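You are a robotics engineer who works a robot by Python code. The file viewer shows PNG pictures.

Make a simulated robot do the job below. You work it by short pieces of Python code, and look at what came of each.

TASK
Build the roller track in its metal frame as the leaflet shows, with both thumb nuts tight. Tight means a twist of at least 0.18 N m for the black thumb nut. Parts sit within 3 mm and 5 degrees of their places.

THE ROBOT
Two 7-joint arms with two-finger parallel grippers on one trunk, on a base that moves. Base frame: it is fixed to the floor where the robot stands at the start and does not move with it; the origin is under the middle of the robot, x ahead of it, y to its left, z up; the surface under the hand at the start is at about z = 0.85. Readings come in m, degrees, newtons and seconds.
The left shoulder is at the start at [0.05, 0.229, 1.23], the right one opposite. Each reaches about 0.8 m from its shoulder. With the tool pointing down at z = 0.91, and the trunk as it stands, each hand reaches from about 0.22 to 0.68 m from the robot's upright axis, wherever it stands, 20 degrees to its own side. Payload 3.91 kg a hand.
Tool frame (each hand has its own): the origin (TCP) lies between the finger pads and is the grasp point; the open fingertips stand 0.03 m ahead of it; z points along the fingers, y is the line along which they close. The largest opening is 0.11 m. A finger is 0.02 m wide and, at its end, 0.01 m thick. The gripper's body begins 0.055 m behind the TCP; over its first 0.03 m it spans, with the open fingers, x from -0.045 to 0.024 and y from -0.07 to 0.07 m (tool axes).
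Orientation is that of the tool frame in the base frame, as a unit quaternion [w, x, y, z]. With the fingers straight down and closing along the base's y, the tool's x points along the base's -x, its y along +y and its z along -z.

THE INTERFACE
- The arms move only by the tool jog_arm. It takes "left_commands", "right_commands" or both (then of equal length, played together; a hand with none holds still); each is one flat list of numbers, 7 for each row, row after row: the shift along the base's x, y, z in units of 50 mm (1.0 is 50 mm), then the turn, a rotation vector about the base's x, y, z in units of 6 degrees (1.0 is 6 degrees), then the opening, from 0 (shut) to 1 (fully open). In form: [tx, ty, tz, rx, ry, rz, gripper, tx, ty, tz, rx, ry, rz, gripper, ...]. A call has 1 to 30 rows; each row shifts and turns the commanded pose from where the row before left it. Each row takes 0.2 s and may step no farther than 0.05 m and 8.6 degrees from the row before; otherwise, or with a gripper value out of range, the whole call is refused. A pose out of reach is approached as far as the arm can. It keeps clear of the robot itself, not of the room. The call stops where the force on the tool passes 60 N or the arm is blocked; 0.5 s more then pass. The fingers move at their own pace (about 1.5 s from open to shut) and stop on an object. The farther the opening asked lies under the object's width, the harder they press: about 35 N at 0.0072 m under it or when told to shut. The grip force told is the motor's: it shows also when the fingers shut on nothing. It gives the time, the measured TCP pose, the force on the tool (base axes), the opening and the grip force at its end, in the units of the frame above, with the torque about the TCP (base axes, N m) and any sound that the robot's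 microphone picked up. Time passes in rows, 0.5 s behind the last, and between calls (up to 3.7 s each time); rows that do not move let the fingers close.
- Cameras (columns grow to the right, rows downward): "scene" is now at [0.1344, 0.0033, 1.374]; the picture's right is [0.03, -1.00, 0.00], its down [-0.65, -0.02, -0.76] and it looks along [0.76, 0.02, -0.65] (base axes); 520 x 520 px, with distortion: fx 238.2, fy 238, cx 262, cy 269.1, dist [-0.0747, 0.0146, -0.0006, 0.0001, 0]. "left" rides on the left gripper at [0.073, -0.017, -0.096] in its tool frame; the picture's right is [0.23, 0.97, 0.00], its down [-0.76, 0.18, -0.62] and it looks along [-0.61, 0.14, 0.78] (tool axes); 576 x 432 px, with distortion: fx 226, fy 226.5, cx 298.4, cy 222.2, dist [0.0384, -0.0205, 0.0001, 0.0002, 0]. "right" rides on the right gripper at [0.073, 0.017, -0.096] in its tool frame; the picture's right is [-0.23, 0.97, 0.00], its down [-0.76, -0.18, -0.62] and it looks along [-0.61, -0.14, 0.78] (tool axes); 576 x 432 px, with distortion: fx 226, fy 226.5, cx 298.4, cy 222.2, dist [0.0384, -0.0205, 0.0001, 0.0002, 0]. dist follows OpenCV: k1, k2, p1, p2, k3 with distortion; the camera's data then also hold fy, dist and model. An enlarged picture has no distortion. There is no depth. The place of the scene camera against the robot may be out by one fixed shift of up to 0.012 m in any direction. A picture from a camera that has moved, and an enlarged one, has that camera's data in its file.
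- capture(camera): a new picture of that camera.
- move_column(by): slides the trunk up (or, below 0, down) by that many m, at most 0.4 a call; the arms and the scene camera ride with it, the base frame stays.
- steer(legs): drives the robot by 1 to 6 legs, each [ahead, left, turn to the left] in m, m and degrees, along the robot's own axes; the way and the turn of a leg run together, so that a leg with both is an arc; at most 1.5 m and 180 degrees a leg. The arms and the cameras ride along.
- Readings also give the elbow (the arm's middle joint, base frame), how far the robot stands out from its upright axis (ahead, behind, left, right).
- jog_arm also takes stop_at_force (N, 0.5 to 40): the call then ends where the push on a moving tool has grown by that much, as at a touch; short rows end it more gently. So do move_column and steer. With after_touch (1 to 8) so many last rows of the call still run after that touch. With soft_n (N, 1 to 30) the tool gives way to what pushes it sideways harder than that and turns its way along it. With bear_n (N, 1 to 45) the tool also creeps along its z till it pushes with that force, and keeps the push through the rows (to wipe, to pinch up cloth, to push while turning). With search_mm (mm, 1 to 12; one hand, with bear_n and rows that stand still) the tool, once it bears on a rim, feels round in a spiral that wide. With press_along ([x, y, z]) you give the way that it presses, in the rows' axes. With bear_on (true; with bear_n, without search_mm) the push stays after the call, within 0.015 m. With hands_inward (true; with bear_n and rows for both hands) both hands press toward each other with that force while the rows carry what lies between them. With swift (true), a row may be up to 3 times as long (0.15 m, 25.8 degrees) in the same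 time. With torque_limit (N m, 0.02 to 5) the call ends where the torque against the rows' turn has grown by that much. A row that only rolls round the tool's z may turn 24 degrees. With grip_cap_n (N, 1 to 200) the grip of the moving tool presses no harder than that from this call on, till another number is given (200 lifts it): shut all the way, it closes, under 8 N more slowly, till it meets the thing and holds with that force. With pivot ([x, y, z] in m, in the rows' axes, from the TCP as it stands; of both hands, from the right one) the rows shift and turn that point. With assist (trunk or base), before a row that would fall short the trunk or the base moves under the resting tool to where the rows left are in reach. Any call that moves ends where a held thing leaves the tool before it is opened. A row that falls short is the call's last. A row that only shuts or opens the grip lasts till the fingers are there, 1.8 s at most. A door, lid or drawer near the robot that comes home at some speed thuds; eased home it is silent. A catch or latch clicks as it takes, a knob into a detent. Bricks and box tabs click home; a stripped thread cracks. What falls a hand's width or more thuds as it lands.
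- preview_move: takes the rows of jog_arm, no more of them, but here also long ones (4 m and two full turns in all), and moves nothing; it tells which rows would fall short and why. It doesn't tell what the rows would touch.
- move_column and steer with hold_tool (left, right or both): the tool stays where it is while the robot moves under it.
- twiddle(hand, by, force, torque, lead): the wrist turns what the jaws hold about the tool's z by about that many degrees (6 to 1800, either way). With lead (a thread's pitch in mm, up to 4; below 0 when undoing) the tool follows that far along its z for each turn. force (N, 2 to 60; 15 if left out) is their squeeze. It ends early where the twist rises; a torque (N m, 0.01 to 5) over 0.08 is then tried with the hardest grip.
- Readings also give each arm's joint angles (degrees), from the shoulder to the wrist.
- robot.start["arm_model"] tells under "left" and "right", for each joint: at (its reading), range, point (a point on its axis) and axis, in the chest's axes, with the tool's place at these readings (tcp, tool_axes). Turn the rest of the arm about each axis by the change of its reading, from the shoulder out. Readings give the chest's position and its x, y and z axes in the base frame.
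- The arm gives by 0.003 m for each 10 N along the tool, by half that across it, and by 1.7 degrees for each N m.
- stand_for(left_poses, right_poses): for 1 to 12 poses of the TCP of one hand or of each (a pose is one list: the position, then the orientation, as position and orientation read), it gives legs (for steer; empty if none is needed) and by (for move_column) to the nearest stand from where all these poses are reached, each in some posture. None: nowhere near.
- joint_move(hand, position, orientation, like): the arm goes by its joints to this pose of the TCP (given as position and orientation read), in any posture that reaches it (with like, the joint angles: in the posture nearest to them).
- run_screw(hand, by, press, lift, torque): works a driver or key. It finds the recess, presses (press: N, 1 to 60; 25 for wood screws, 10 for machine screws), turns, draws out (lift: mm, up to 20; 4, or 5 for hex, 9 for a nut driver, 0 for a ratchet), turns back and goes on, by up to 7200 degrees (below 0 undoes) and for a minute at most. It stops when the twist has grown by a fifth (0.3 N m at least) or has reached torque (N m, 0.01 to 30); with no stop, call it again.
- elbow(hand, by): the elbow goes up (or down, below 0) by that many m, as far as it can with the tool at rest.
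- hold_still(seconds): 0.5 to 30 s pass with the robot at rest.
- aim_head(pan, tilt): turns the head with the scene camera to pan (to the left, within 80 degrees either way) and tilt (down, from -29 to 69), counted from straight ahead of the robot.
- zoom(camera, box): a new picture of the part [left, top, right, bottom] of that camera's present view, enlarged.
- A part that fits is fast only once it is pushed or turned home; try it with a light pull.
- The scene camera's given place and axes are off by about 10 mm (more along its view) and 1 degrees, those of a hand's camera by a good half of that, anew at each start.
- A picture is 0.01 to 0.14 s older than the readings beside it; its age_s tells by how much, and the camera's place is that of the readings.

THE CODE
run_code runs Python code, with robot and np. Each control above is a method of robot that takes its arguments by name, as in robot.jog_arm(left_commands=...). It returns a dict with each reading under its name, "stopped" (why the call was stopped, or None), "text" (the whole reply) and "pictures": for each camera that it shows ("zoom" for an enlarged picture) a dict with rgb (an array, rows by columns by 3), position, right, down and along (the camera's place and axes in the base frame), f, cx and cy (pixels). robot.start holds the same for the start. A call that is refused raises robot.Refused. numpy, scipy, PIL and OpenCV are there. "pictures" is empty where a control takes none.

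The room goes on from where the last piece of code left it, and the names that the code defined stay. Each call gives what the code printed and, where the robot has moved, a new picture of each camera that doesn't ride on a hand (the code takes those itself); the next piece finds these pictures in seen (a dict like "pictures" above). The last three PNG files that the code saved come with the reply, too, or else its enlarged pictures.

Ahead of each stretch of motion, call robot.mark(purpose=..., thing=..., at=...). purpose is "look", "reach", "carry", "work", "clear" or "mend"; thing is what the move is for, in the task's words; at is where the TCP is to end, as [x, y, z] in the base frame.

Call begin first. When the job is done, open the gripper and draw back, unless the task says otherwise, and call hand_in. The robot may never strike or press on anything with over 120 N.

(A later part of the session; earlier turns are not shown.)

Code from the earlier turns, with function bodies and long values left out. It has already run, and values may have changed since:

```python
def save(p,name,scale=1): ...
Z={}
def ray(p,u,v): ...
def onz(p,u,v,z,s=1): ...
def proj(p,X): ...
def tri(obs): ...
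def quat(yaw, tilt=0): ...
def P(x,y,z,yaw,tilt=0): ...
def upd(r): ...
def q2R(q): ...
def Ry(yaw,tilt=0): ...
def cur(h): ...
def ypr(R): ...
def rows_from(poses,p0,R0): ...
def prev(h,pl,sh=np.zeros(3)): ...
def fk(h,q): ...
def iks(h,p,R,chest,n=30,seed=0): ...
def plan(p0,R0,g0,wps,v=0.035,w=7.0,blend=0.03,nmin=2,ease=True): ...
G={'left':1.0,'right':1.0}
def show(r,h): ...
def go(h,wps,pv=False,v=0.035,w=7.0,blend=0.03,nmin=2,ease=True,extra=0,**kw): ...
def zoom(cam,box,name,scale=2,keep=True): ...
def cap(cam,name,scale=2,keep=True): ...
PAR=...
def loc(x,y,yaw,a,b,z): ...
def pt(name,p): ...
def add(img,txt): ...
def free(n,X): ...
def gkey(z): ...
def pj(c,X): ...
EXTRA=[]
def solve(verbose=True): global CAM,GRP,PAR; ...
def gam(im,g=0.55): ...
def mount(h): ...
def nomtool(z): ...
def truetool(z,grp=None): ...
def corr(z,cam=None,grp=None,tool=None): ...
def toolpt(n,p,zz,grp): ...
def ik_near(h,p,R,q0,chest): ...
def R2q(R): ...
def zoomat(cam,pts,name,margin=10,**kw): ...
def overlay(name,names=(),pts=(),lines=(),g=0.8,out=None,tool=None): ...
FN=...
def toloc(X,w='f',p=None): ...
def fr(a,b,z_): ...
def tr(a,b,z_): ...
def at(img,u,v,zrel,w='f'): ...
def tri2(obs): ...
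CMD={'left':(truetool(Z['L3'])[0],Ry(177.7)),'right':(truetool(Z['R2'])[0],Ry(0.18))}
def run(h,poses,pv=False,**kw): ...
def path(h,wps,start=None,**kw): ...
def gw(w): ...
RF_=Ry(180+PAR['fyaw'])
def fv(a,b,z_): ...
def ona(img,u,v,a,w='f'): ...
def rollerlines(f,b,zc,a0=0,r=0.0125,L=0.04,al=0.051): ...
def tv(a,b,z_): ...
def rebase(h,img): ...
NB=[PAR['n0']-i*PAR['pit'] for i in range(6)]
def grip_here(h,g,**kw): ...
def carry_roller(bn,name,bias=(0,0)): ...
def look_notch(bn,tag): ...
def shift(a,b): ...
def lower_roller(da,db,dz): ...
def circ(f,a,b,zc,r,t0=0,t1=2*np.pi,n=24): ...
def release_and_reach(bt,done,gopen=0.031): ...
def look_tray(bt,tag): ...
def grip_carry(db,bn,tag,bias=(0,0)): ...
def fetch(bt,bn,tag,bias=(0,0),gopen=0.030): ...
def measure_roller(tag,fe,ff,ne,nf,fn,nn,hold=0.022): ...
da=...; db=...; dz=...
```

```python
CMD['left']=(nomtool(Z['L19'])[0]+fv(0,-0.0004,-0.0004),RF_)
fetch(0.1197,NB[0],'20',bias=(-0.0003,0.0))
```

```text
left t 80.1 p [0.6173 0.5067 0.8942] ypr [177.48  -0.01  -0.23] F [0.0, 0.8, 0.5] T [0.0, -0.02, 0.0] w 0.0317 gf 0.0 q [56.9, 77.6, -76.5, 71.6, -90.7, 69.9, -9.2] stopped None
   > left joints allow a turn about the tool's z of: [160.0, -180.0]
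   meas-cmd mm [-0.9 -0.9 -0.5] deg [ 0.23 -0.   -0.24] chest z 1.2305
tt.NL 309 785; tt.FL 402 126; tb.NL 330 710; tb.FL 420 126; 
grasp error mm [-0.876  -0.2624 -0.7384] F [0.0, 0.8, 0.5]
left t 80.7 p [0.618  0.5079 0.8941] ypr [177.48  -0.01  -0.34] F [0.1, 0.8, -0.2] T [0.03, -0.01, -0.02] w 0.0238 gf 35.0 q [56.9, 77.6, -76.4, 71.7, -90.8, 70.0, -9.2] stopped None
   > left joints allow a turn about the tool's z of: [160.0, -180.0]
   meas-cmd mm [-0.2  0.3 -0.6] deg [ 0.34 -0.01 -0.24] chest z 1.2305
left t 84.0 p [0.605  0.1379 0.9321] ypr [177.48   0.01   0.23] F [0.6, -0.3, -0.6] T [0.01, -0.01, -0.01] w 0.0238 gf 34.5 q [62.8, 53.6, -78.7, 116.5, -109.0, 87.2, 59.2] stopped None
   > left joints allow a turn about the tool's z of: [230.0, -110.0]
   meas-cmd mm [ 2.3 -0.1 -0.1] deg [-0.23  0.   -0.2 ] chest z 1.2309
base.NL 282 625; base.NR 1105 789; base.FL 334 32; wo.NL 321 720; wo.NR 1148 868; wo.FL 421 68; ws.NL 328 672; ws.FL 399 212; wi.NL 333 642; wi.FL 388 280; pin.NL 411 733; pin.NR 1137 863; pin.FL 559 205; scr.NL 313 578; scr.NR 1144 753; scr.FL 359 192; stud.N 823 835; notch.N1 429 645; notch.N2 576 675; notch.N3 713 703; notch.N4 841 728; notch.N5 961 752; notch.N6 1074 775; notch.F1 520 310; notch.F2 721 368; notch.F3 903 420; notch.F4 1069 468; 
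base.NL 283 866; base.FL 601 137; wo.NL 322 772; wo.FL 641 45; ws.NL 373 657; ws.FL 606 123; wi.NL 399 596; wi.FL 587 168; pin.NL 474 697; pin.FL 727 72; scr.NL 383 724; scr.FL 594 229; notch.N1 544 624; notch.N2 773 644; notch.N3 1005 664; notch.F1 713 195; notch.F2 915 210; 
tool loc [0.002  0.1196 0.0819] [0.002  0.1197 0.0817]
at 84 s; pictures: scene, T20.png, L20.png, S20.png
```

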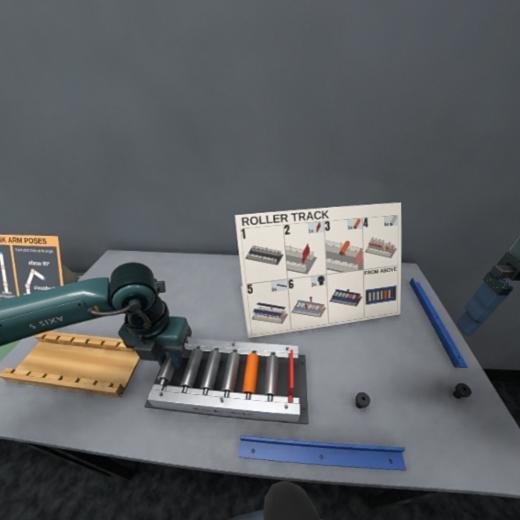

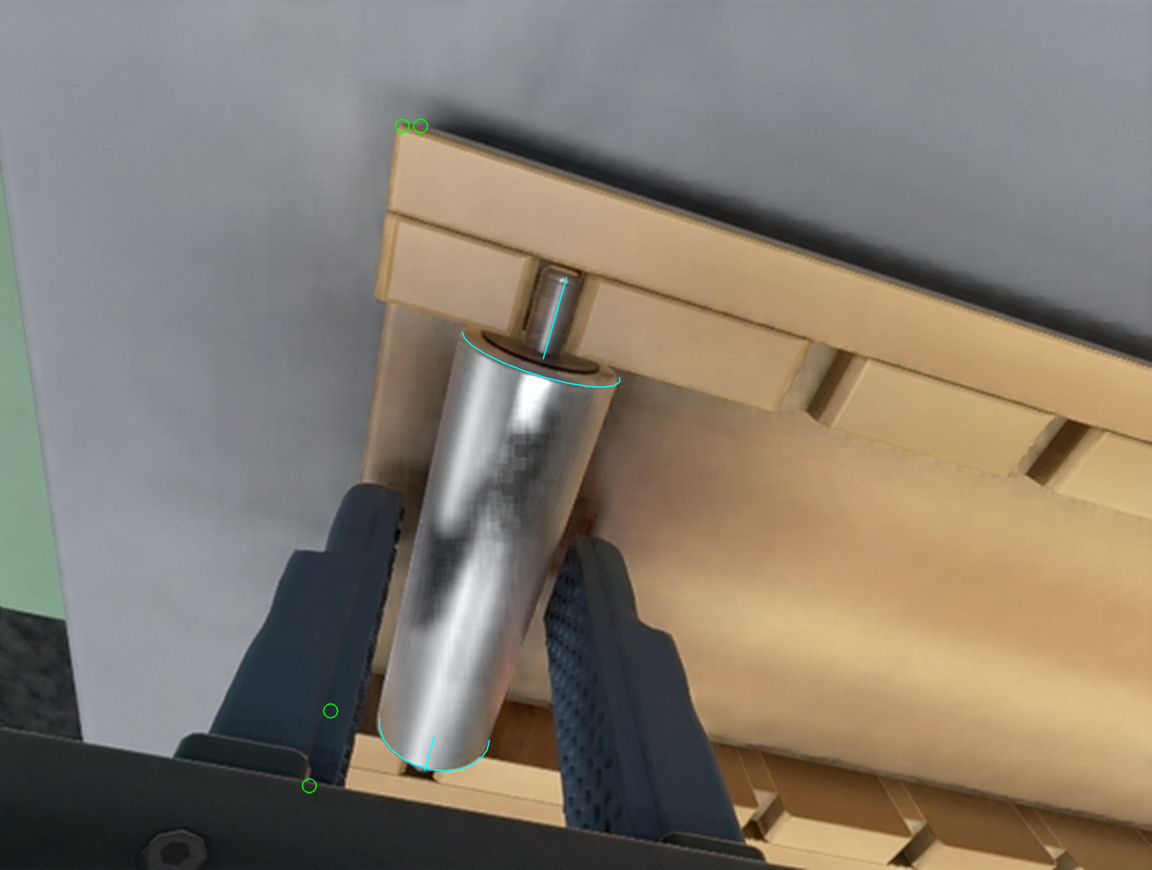

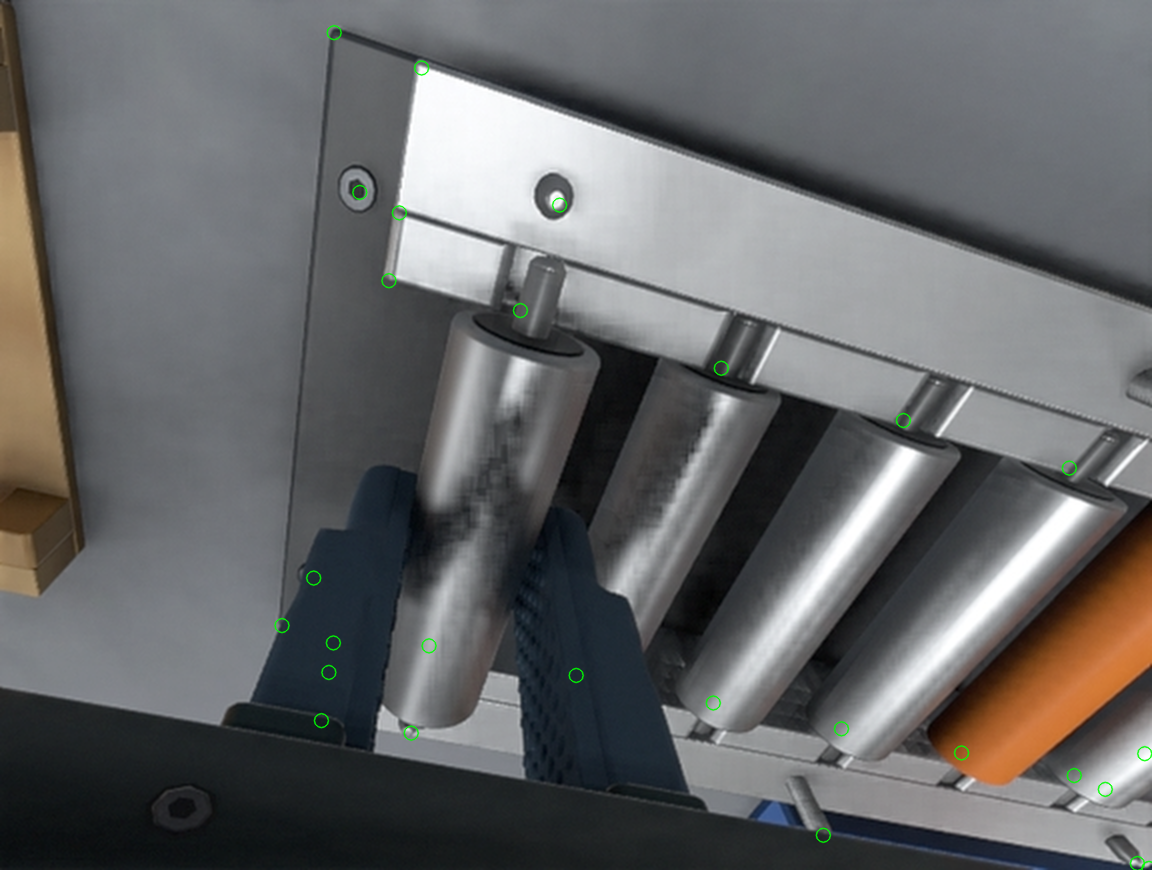

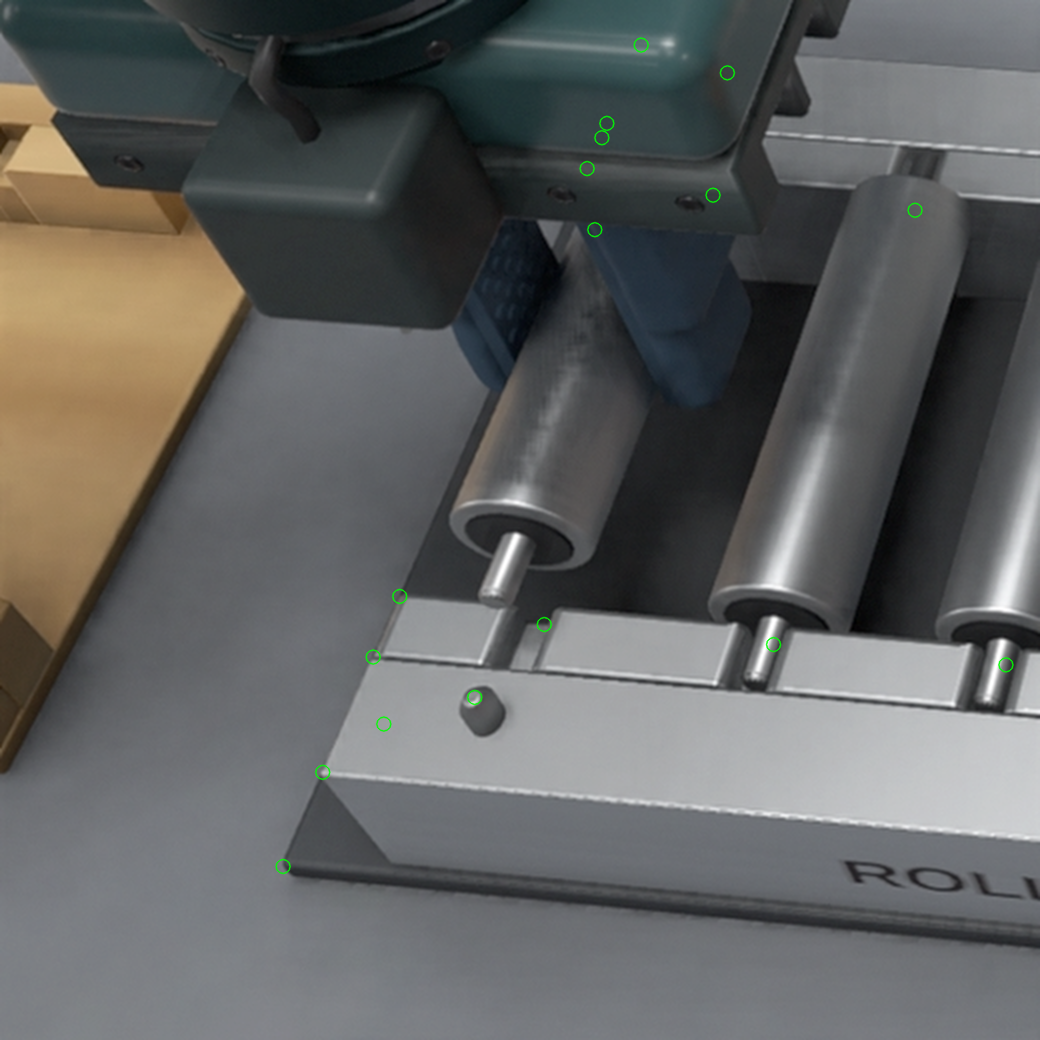

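```python
add('L20','base.FL 333 31;wo.FL 420 65;ws.FL 398 211;wi.FL 387 278;pin.FL 557 200;scr.FL 357 189;stud.N 822 832;pin.NL 409 732;pin.NR 1136 861')
add('S20','base.NL 284 867;wo.NL 322 772;ws.NL 373 657;wi.NL 399 596;pin.NL 473 697'); solve(False)
da,db,dz=measure_roller('20',(549,265),(533,331),(493,598),(519,540),[(503,243),(563,260)],[(478,664),(537,669)],hold=0.021)
print(da,db,dz)
assert abs(da)<0.0035 and abs(db)<0.004
r=lower_roller(da-0.0004,db+0.0004,dz+0.0008); look_notch(NB[0],'21')
```

```text
tool [0.0017 0.1194 0.082 ] 
roller [0.0534 0.1195 0.061 ] [0.044 0.119 0.061] [-0.0482  0.1193  0.061 ] [-0.0383  0.1189  0.061 ] 
notch [0.0526 0.1205 0.0437] [-0.0523  0.1202  0.0437]
da -0.0024044182620311626 -0.0027452898003090705 db 0.0010375065061538763 0.0008396508132042929
-0.0019180421081237986 0.0004385786596790846 0.02124762527883657
left t 85.8 p [0.6001 0.1389 0.9172] ypr [177.59   0.23   0.22] F [2.8, -0.5, -1.4] T [-0.02, -0.11, 0.02] w 0.0238 gf 34.9 q [61.0, 53.9, -79.5, 116.6, -111.2, 85.3, 59.4] stopped stopped in row 7 (left hand): the force on the tool changed by as much as was asked; the commanded pose now lies on the row's line, as far along as the tool got
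   > left joints allow a turn about the tool's z of: [230.0, -130.0]
   > stopped in row 7 (left hand): the force on the tool changed by as much as was asked; the commanded pose now lies on the row's line, as far along as the tool got
   meas-cmd mm [-0.3  0.   7.1] deg [-0.23 -0.22 -0.09] chest z 1.2308
tool loc [-0.0029  0.1204  0.067 ]
base.NL 277 574; base.NR 1026 721; base.FL 325 13; wo.NL 313 665; wo.NR 1072 797; wo.FL 411 36; ws.NL 320 621; ws.NR 1120 770; ws.FL 388 183; wi.NL 324 594; wi.NR 1149 754; wi.FL 377 251; pin.NL 397 678; pin.NR 1066 794; pin.FL 547 174; scr.NL 306 531; scr.NR 1065 690; scr.FL 349 169; stud.N 780 772; notch.N1 413 596; notch.N2 550 623; notch.N3 677 648; notch.N4 795 672; notch.N5 905 693; notch.N6 1008 714; notch.F1 504 281; notch.F2 696 337; notch.F3 868 387; notch.F4 1023 433; 
base.NL 282 866; base.FL 601 137; wo.NL 322 772; wo.FL 640 45; ws.NL 372 657; ws.FL 606 123; wi.NL 399 596; wi.FL 586 168; pin.NL 474 697; pin.FL 726 72; scr.NL 383 724; scr.FL 594 229; notch.N1 543 624; notch.N2 773 644; notch.N3 1005 665; notch.F1 712 195; notch.F2 914 210; 
tool loc [-0.0029  0.1204  0.067 ] [-0.0023  0.1207  0.0675]
at 86 s; pictures: scene, L21.png, S21.png
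```

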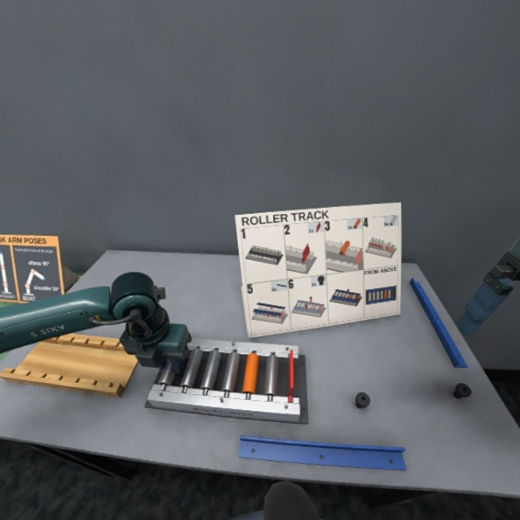

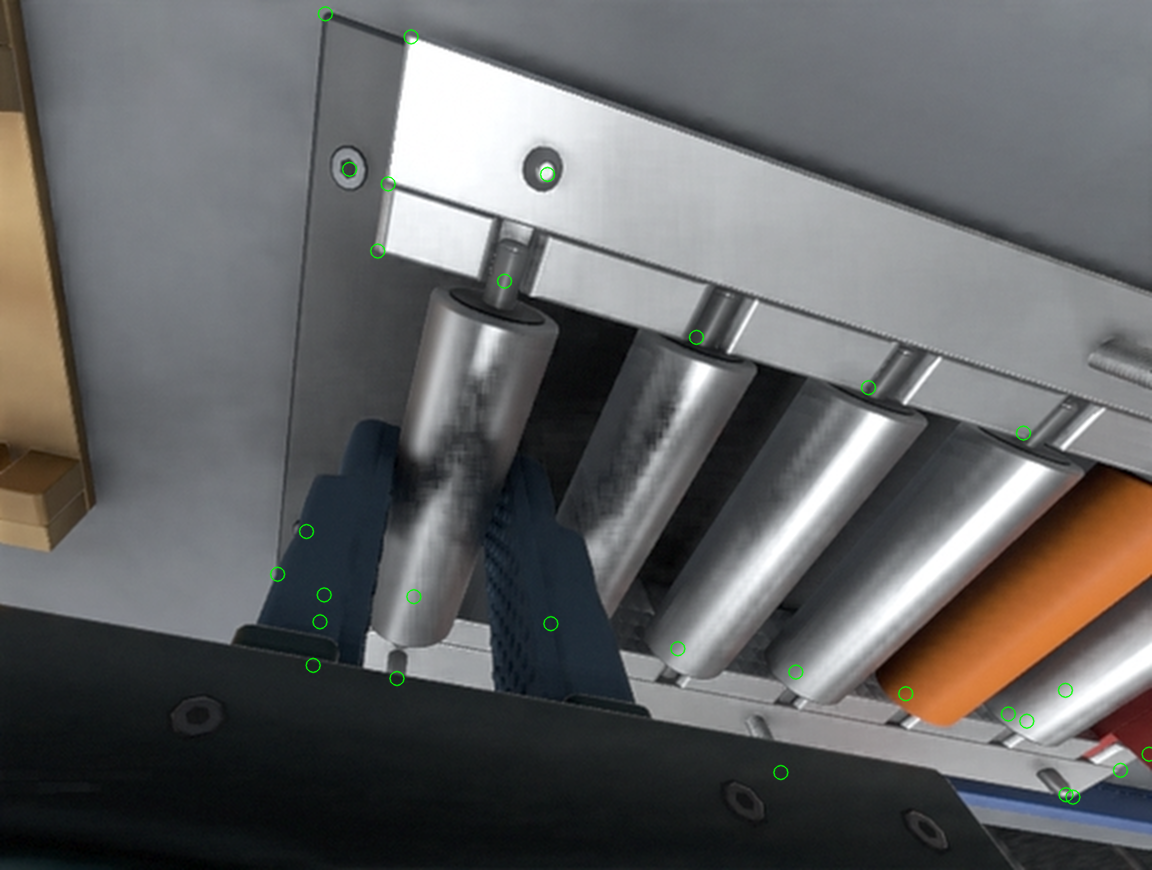

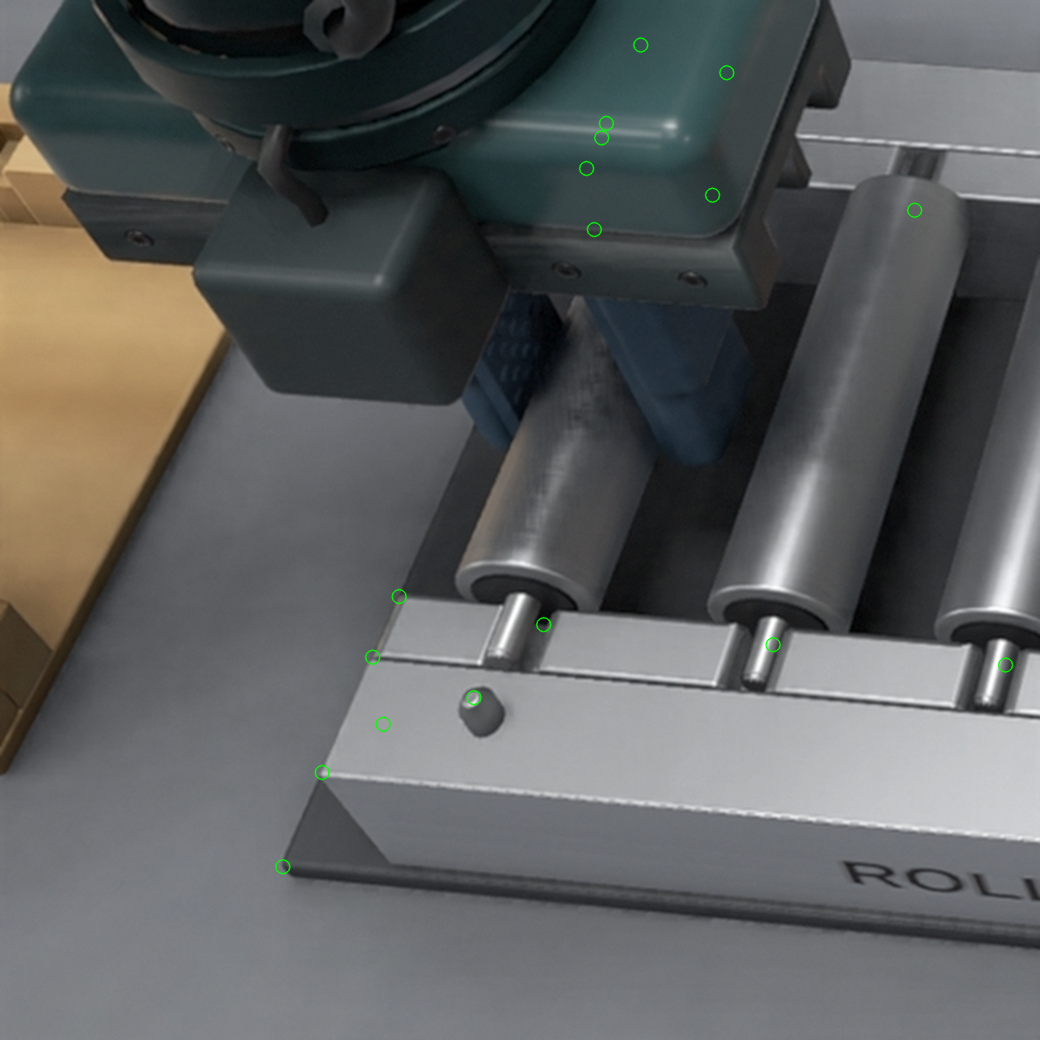

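```python
add('L21','base.FL 325 13;wo.FL 410 35;ws.FL 387 183;wi.FL 377 251;pin.FL 545 172;scr.FL 349 168'); solve(False)
t=toloc(truetool(Z['L21'])[0]); print(t,'far end',at('L21',512,247,t[2]-0.021),'near end',at('S21',500,661,t[2]-0.021))
CMD['left']=(truetool(Z['L21'])[0],cur('left')[1]); p0,R0=CMD['left']
robot.mark(purpose="mend",thing="steel roller",at=[float(x) for x in p0+fv(0.002,0,-0.007)])
ps=[(p0+fv(0.002,-0.0003,0.0003),R0,0),(p0+fv(0.002,-0.0003,-0.002),R0,0),(p0+fv(0.002,-0.0003,-0.0045),R0,0),(p0+fv(0.002,-0.0003,-0.0072),R0,0)]
r=run('left',ps,stop_at_force=7); look_notch(NB[0],'22')
```

```text
[-0.0024  0.1205  0.0677] far end [0.0492 0.1211 0.0467] near end [-0.0526  0.1204  0.0467]
left t 87.0 p [0.6008 0.1381 0.9114] ypr [177.48   0.69   0.33] F [0.7, 0.1, 2.8] T [-0.05, -0.21, -0.03] w 0.0238 gf 35.1 q [60.3, 53.6, -79.9, 116.0, -112.0, 84.5, 59.1] stopped None
   > left joints allow a turn about the tool's z of: [230.0, -130.0]
   meas-cmd mm [-1.8 -0.5  0.8] deg [-0.12 -0.46 -0.11] chest z 1.231
base.NL 287 570; base.NR 1023 708; base.FL 328 18; wo.NL 322 662; wo.NR 1070 785; wo.FL 411 39; ws.NL 328 619; ws.NR 1117 759; ws.FL 390 188; wi.NL 331 593; wi.NR 1146 743; wi.FL 380 255; pin.NL 404 675; pin.NR 1064 784; pin.FL 550 178; scr.NL 315 528; scr.NR 1061 679; scr.FL 354 173; stud.N 785 766; notch.N1 421 594; notch.N2 556 619; notch.N3 682 643; notch.N4 798 665; notch.N5 906 686; notch.N6 1007 705; notch.F1 508 284; notch.F2 700 339; notch.F3 872 388; notch.F4 1026 432; 
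base.NL 280 877; base.FL 603 139; wo.NL 320 781; wo.FL 642 45; ws.NL 371 664; ws.FL 607 125; wi.NL 398 603; wi.FL 587 170; pin.NL 473 705; pin.FL 729 73; scr.NL 381 733; scr.FL 595 232; notch.N1 544 632; notch.N2 776 652; notch.N3 1011 672; notch.F1 715 197; notch.F2 919 212; 
tool loc [-0.0022  0.1196  0.0613] [-0.0016  0.1196  0.0608]
at 87 s; pictures: scene, L22.png, S22.png
```

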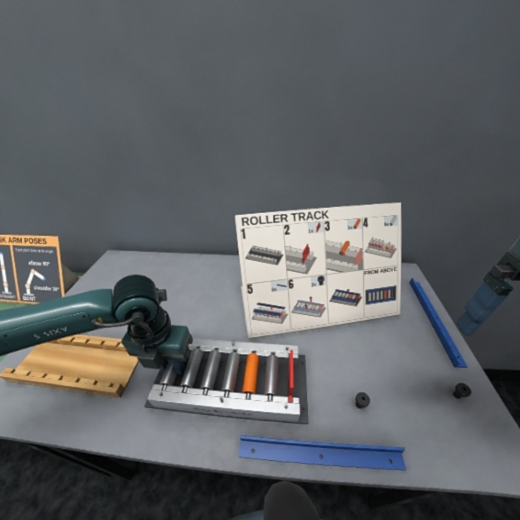

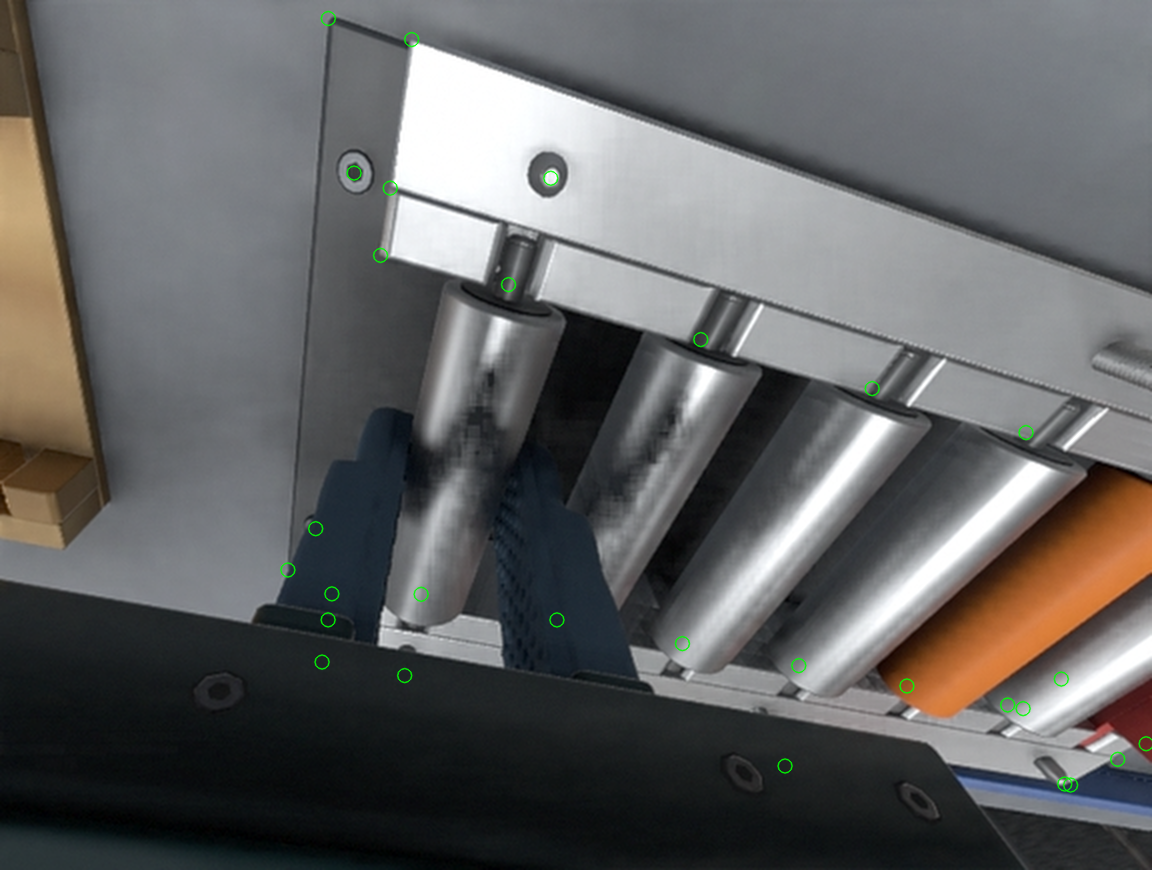

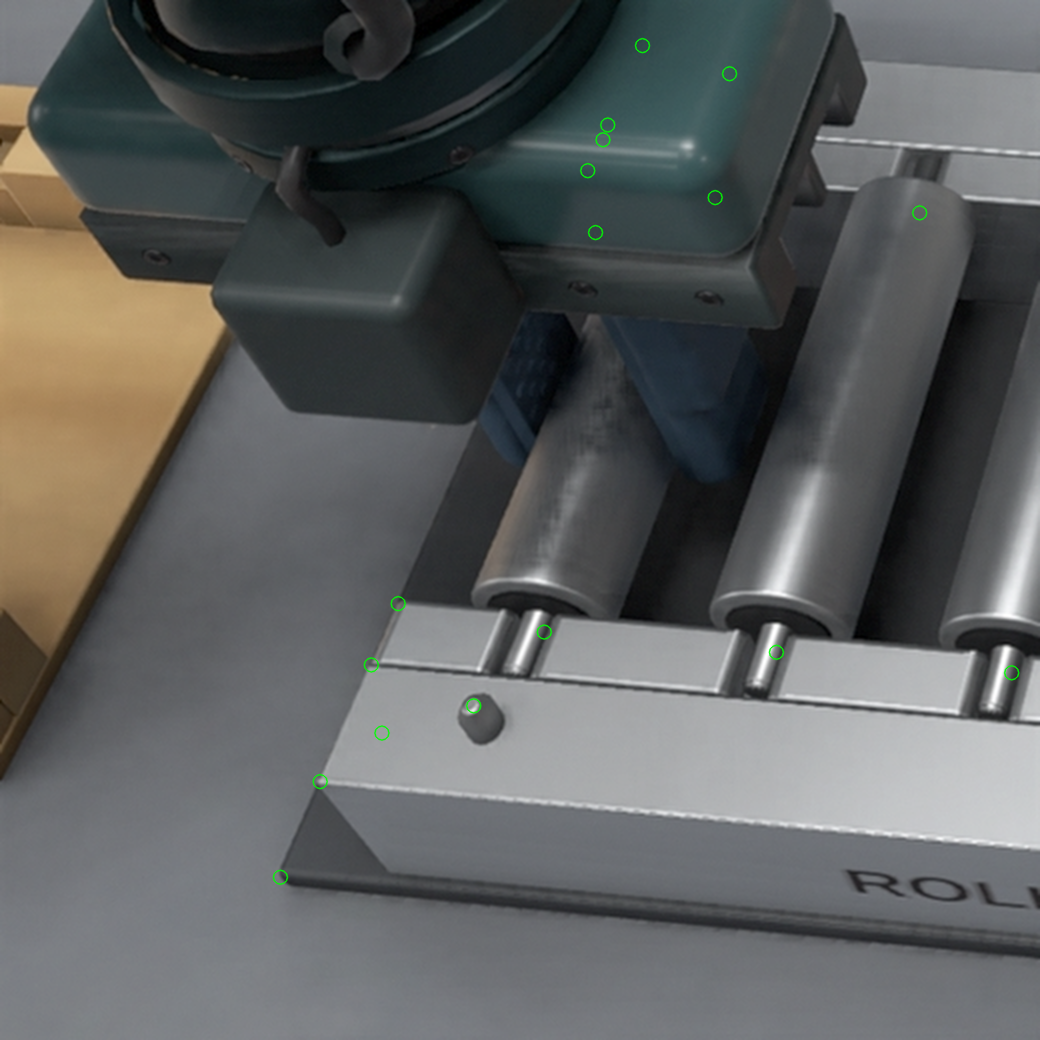

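```python
for n,o in dict(topN=[('Sframe2',599,822),('Lframe2',489,150)],topF=[('Sframe2',602,805),('Lframe2',487,167)],flatNL=[('Sframe2',591,938),('Lframe2',511,56)]).items():
    X,e=tri2(o); print(n,toloc(X),e)
for n in['r1hL','r1hM','r1hR','r2hN','r2hM','r2hF','nut1','nut2']: print(n,toloc(pt(n,PAR)))
zoom('scene',[232,415,322,505],'Sr1a'); zoom('scene',[335,385,425,475],'Sr1b'); zoom('right',[200,115,320,265],'Rr2');
```

```text
topN [-0.1127 -0.0396  0.0201] [0.2, 0.2]
topF [-0.1081 -0.0399  0.0204] [0.0, 0.0]
flatNL [-0.1374 -0.0399  0.0012] [0.1, 0.1]
r1hL [-0.1266 -0.0645  0.0043]
r1hM [-0.1269 -0.1845  0.0048]
r1hR [-0.1267 -0.3047  0.0037]
r2hN [ 0.0867 -0.5321  0.0048]
r2hM [ 0.2061 -0.5323  0.0052]
r2hF [ 0.3335 -0.538  -0.0002]
nut1 [-0.0303 -0.2708  0.0293]
nut2 [-0.0022 -0.4849  0.0302]
at 87 s; pictures: Sr1a.png, Sr1b.png, Rr2.png
```

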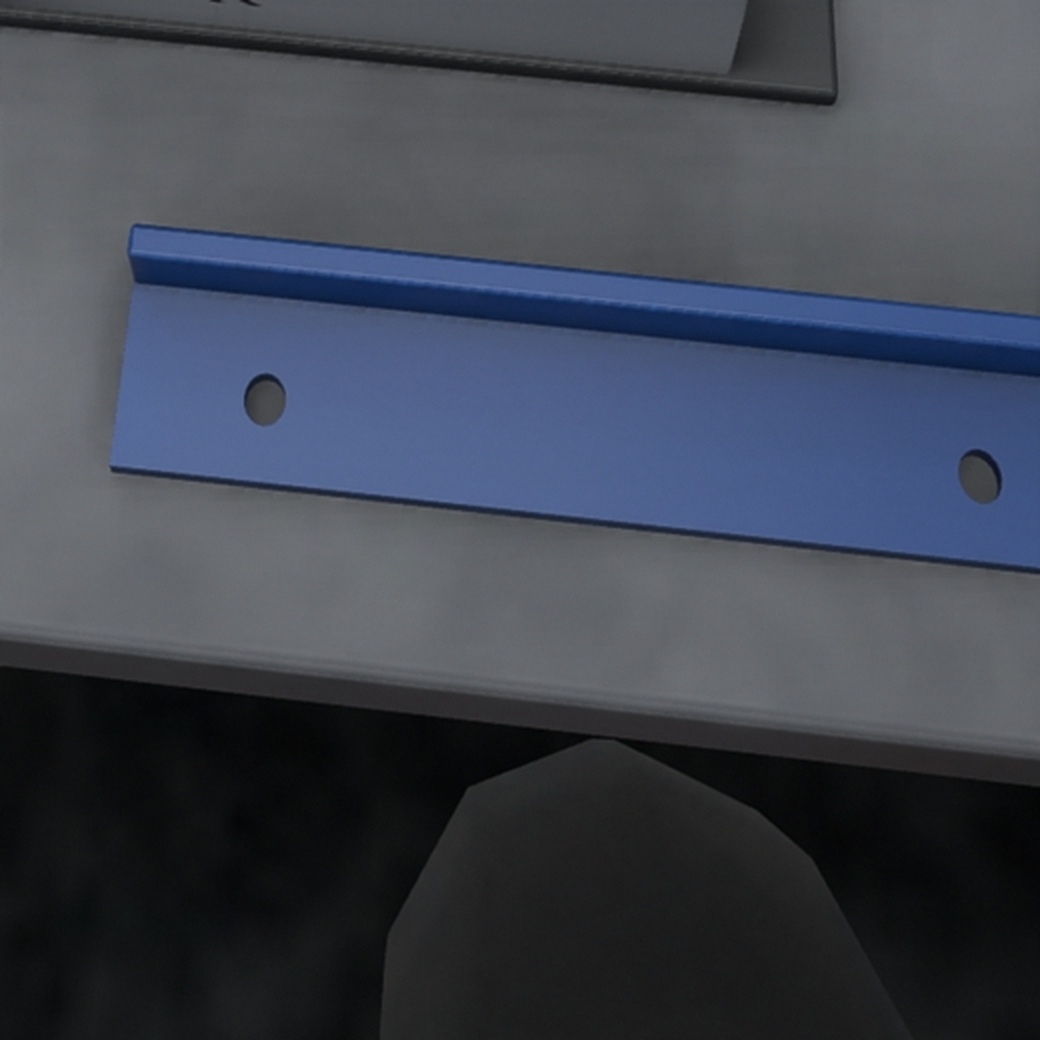

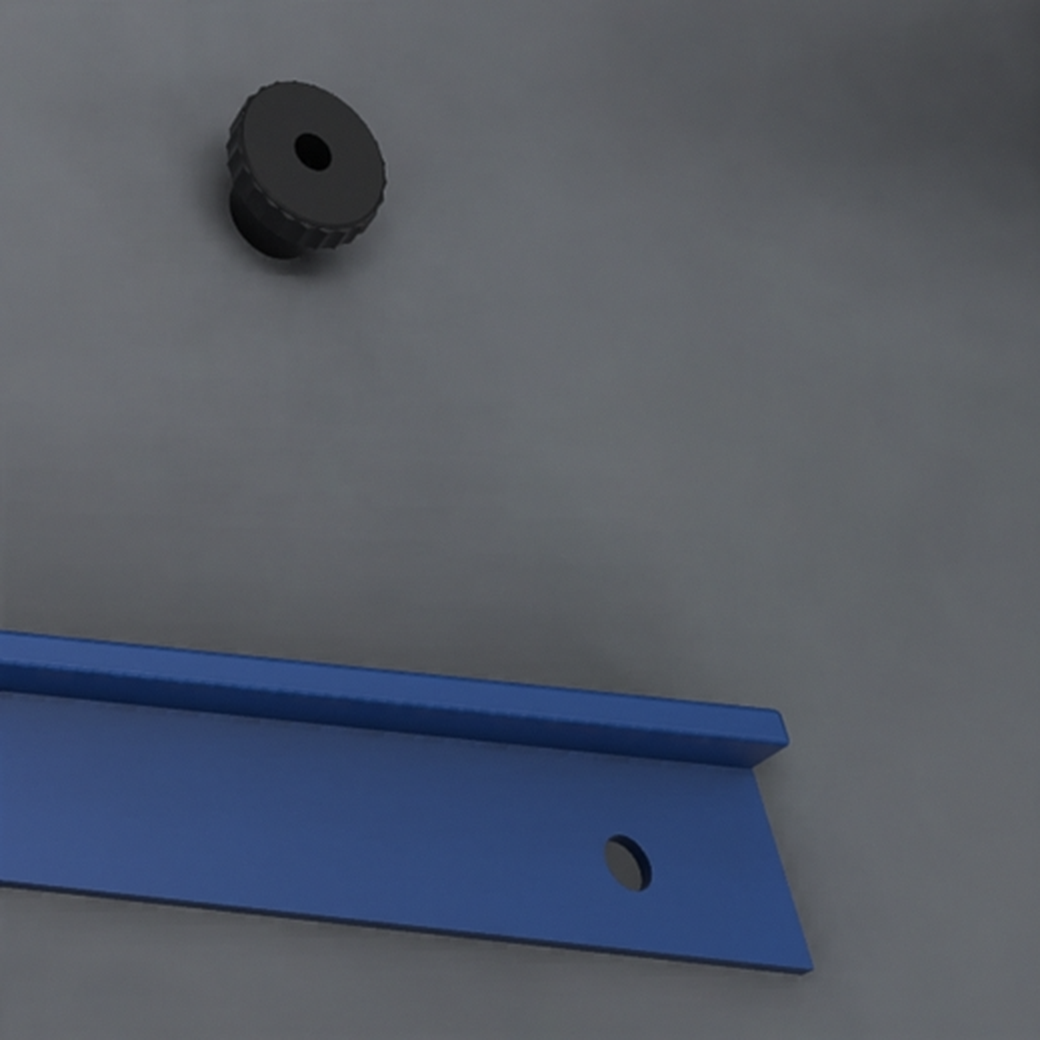

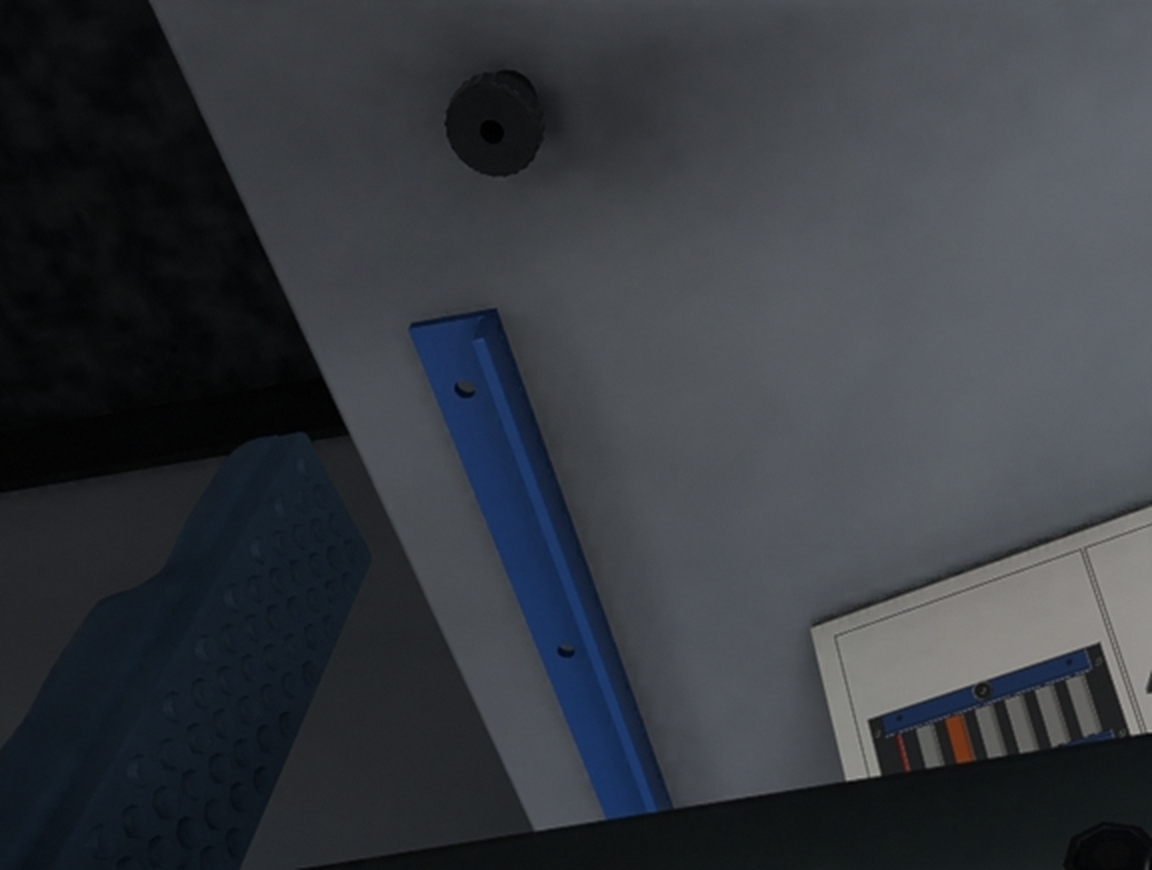

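```python
add('Sr1a','r1hL 265 400;r1hM 980 476;base.NR 837 97'); add('Sr1b','r1hR 628 863;nut1 313 151'); add('Rr2','nut2 492 132;r2hN 465 389;r2hM 566 650;leafR 812 627')
EXTRA.append(lambda p:[(p[n+'_z']-p['z0']-0.004)/0.0007 for n in('r1hL','r1hM','r1hR','r2hN','r2hM','r2hF')]+[(p['nut1_z']-p['nut2_z'])/0.0003])
solve(False)
for n in['r1hL','r1hM','r1hR','r2hN','r2hM','r2hF','nut1','nut2']: print(n,toloc(pt(n,PAR)))
print({k:round(PAR[k],4) for k in('z0','fx','fy','fyaw','pa','pb','zw','zp','zs','wi','wo')})
print('hole L',[at('Sr1a',u,v,0.004) for u,v in[(244,400),(286,400),(265,374),(265,426)]])
print('flat',at('Sr1a',110,466,0.004),at('Sr1a',134,282,0.004),at('Sr1b',752,768,0.004),at('Sr1b',813,967,0.004))
for zt_ in(0.020,0.022,0.024): print('top',zt_,at('Sr1a',128,253,zt_),at('Sr1a',133,225,zt_),at('Sr1b',789,741,zt_),at('Sr1b',779,710,zt_))
print('nut',[at('Sr1b',u,v,0.0296) for u,v in[(243,130),(386,175),(295,81),(335,226)]],[at('Sr1b',u,v,0.0296) for u,v in[(295,146),(332,157)]])
print('pin base',[at('L20',u,v,PAR['zw']+0.003) for u,v in[(534,195),(574,196)]],'stud',[at('L14',u,v,PAR['zs']-0.002) for u,v in[(500,178),(542,182)]])
print('r2 flange',at('Rr2',478,341,0.022),at('Rr2',650,812,0.022),at('rail2',644,777,0.022),at('rail2',234,203,0.022))
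```

```text
r1hL [-0.1266 -0.0645  0.004 ]
r1hM [-0.1268 -0.1844  0.0041]
r1hR [-0.1268 -0.3045  0.0037]
r2hN [ 0.087  -0.5319  0.0042]
r2hM [ 0.2067 -0.5324  0.0042]
r2hF [ 0.3272 -0.5336  0.0039]
nut1 [-0.0302 -0.2708  0.0293]
nut2 [-0.0017 -0.4855  0.0293]
{'z0': np.float64(0.8503), 'fx': np.float64(0.5982), 'fy': np.float64(0.0185), 'fyaw': np.float64(-2.3275), 'pa': np.float64(0.0608), 'pb': np.float64(0.1198), 'zw': np.float64(0.0436), 'zp': np.float64(0.0522), 'zs': np.float64(0.0628), 'wi': np.float64(0.0423), 'wo': np.float64(0.0713)}
hole L [array([-0.127, -0.061,  0.004]), array([-0.1264, -0.0681,  0.004 ]), array([-0.1232, -0.0641,  0.004 ]), array([-0.1302, -0.065 ,  0.004 ])]
flat [-0.1376 -0.0397  0.004 ] [-0.1122 -0.0397  0.004 ] [-0.1125 -0.3292  0.004 ] [-0.1376 -0.3291  0.004 ]
top 0.02 [-0.1119 -0.0398  0.02  ] [-0.1079 -0.04    0.02  ] [-0.1121 -0.3292  0.02  ] [-0.108  -0.3292  0.02  ]
top 0.022 [-0.1124 -0.04    0.022 ] [-0.1084 -0.0402  0.022 ] [-0.1125 -0.3283  0.022 ] [-0.1085 -0.3283  0.022 ]
top 0.024 [-0.1129 -0.0402  0.024 ] [-0.1089 -0.0404  0.024 ] [-0.113  -0.3273  0.024 ] [-0.109  -0.3273  0.024 ]
nut [array([-0.0273, -0.2586,  0.0296]), array([-0.0333, -0.2835,  0.0296]), array([-0.0174, -0.2706,  0.0296]), array([-0.043 , -0.2717,  0.0296])] [array([-0.0295, -0.2677,  0.0296]), array([-0.0309, -0.2742,  0.0296])]
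pin base [array([0.0604, 0.1231, 0.0466]), array([0.0619, 0.1168, 0.0466])] stud [array([0.0604, 0.003 , 0.0608]), array([ 0.0615, -0.0031,  0.0608])]
r2 flange [ 0.0627 -0.5144  0.022 ] [ 0.2858 -0.5166  0.022 ] [ 0.0607 -0.5116  0.022 ] [ 0.3481 -0.5128  0.022 ]
at 87 s; pictures: none, as the robot has not moved
```

```python
def run2(pl,pr,pv=False,**kw):
    n=max(len(pl),len(pr)); pl=pl+[pl[-1]]*(n-len(pl)); pr=pr+[pr[-1]]*(n-len(pr))
    a=dict(left_commands=rows_from(pl,*CMD['left']),right_commands=rows_from(pr,*CMD['right']))
    if pv: print(n,'rows',robot.preview_move(**a)['text']); return
    r=upd(robot.jog_arm(**a,**kw))
    for h,ps in(('left',pl),('right',pr)):
        G[h]=ps[-1][2]; show(r,h); print('   meas-cmd',np.round((cur(h)[0]-ps[-1][0])*1000,1))
        CMD[h]=cur(h) if r['stopped'] else (np.array(ps[-1][0]),ps[-1][1])
    return r
CMD['right']=(truetool(Z['Rr2'])[0],Ry(0.18)); print(CMD['right'][0],ypr(truetool(Z['Rr2'])[1]))
p0,R0=CMD['left']; g0=gw(0.031); park=fr(0.0,0.235,0.14)
pl=[(p0,R0,g0)]+path('left',[(p0+[0,0,0.03],R0,g0)],start=(p0,R0,g0),v=0.016,ease=False)
pl+=path('left',[(p0+[0,0,0.06],R0,g0),(park,RF_,g0)],start=pl[-1],v=0.03)
RR=Ry(-90+PAR['fyaw']); gr=gw(0.02)
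g1p=fr(-0.110,-0.2095,0.039)
pr=path('right',[(g1p+[0,0,0.085],RR,gr),(g1p+[0,0,0.028],RR,gr)],v=0.03,w=7.5,blend=0.03)
run2(pl,pr,pv=True)
prev('right',[tuple(g1p)+(-92.3,),tuple(g1p+[0,0,0.09])+(-92.3,),tuple(fr(-0.044,-0.025,0.13))+(-92.3,),tuple(fr(-0.044,-0.025,0.083))+(-92.3,),tuple(fr(-0.044,-0.025,0.15))+(-92.3,),tuple(fr(0.0,-0.3,0.15))+(-140,),tuple(fr(0.18,-0.515,0.10))+(-182.3,),tuple(fr(0.18,-0.515,0.039))+(-182.3,),tuple(fr(0.18,-0.515,0.1))+(-182.3,),tuple(fr(-0.02,-0.35,0.14))+(-130,),tuple(fr(0.044,-0.025,0.13))+(-92.3,),tuple(fr(0.044,-0.025,0.083))+(-92.3,)])
```

```text
[ 0.5481 -0.3733  1.1492] [ 0.1389 -0.0177  0.0044]
17 rows every row is in reach
right every row is in reach
at 87 s; pictures: scene
```

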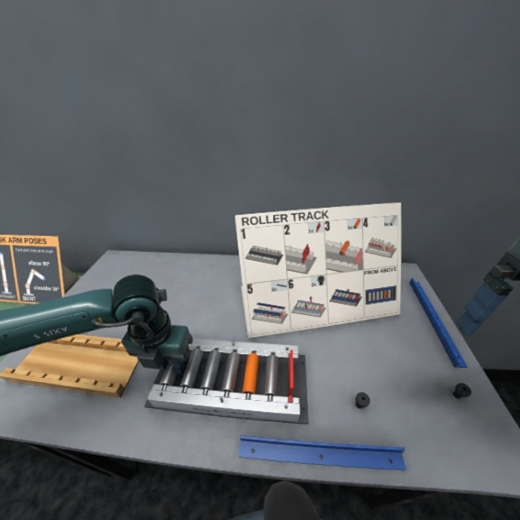

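```python
pl=[pl[0]]*3+pl
robot.mark(purpose="clear",thing="steel roller",at=[float(x) for x in park])
robot.mark(purpose="reach",thing="near rail",at=[float(x) for x in g1p])
r=run2(pl,pr)
cap('right','R23'); overlay('R23',FN+['r1hL','r1hM','r1hR','nut1'])
zoomat('scene',[fr(a,b,0.04) for a in(-0.075,0.075) for b in(-0.15,0.15)],'S23',margin=3)
zoomat('left',[fr(a,b,0.045) for a in(-0.075,0.075) for b in(-0.05,0.15)],'L23',margin=3); overlay('L23',FN)
```

```text
left t 91.2 p [0.6082 0.2535 0.9906] ypr [177.48  -0.    -0.11] F [-0.3, 0.9, -0.2] T [-0.03, 0.04, -0.04] w 0.0306 gf 0.0 q [65.6, 71.5, -71.5, 115.8, -99.0, 89.1, 40.4] stopped None
   > left joints allow a turn about the tool's z of: [210.0, -130.0]
   > right joints allow a turn about the tool's z of: [180.0, -200.0]
   meas-cmd [0.5 0.2 0.3]
right t 91.2 p [ 0.4807 -0.1854  0.9167] ypr [-92.27   0.08  -0.08] F [-0.2, -0.1, -1.0] T [-0.04, -0.02, -0.02] w 0.0202 gf 0.0 q [70.6, 39.2, -100.7, 134.5, -116.9, 84.7, 10.4] stopped None
   > left joints allow a turn about the tool's z of: [210.0, -130.0]
   > right joints allow a turn about the tool's z of: [180.0, -200.0]
   meas-cmd [ 1.   0.9 -0.6]
base.NR 664 183; wo.NR 679 115; ws.NR 763 91; wi.NR 811 78; pin.FR 676 383; scr.NR 738 132; scr.FR 1101 41; notch.F6 353 740; r1hM 529 281; r1hR 600 500; nut1 809 453; 
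base.NL 219 591; base.NR 1061 780; base.FL 467 36; wo.NL 309 682; wo.NR 1126 855; wo.FL 640 100; ws.NL 338 631; ws.FL 577 210; wi.NL 356 600; wi.FL 546 265; pin.NL 416 692; pin.NR 1122 843; pin.FL 742 210; scr.NL 276 539; scr.NR 1113 737; scr.FL 451 171; stud.N 818 801; notch.N1 433 605; notch.N2 571 637; notch.N3 702 667; notch.N4 826 696; notch.N5 945 723; notch.N6 1058 749; notch.F1 636 287; notch.F2 805 338; notch.F3 962 385; notch.F4 1110 430;
at 92 s; pictures: scene, R23.png, S23.png, L23.png
```

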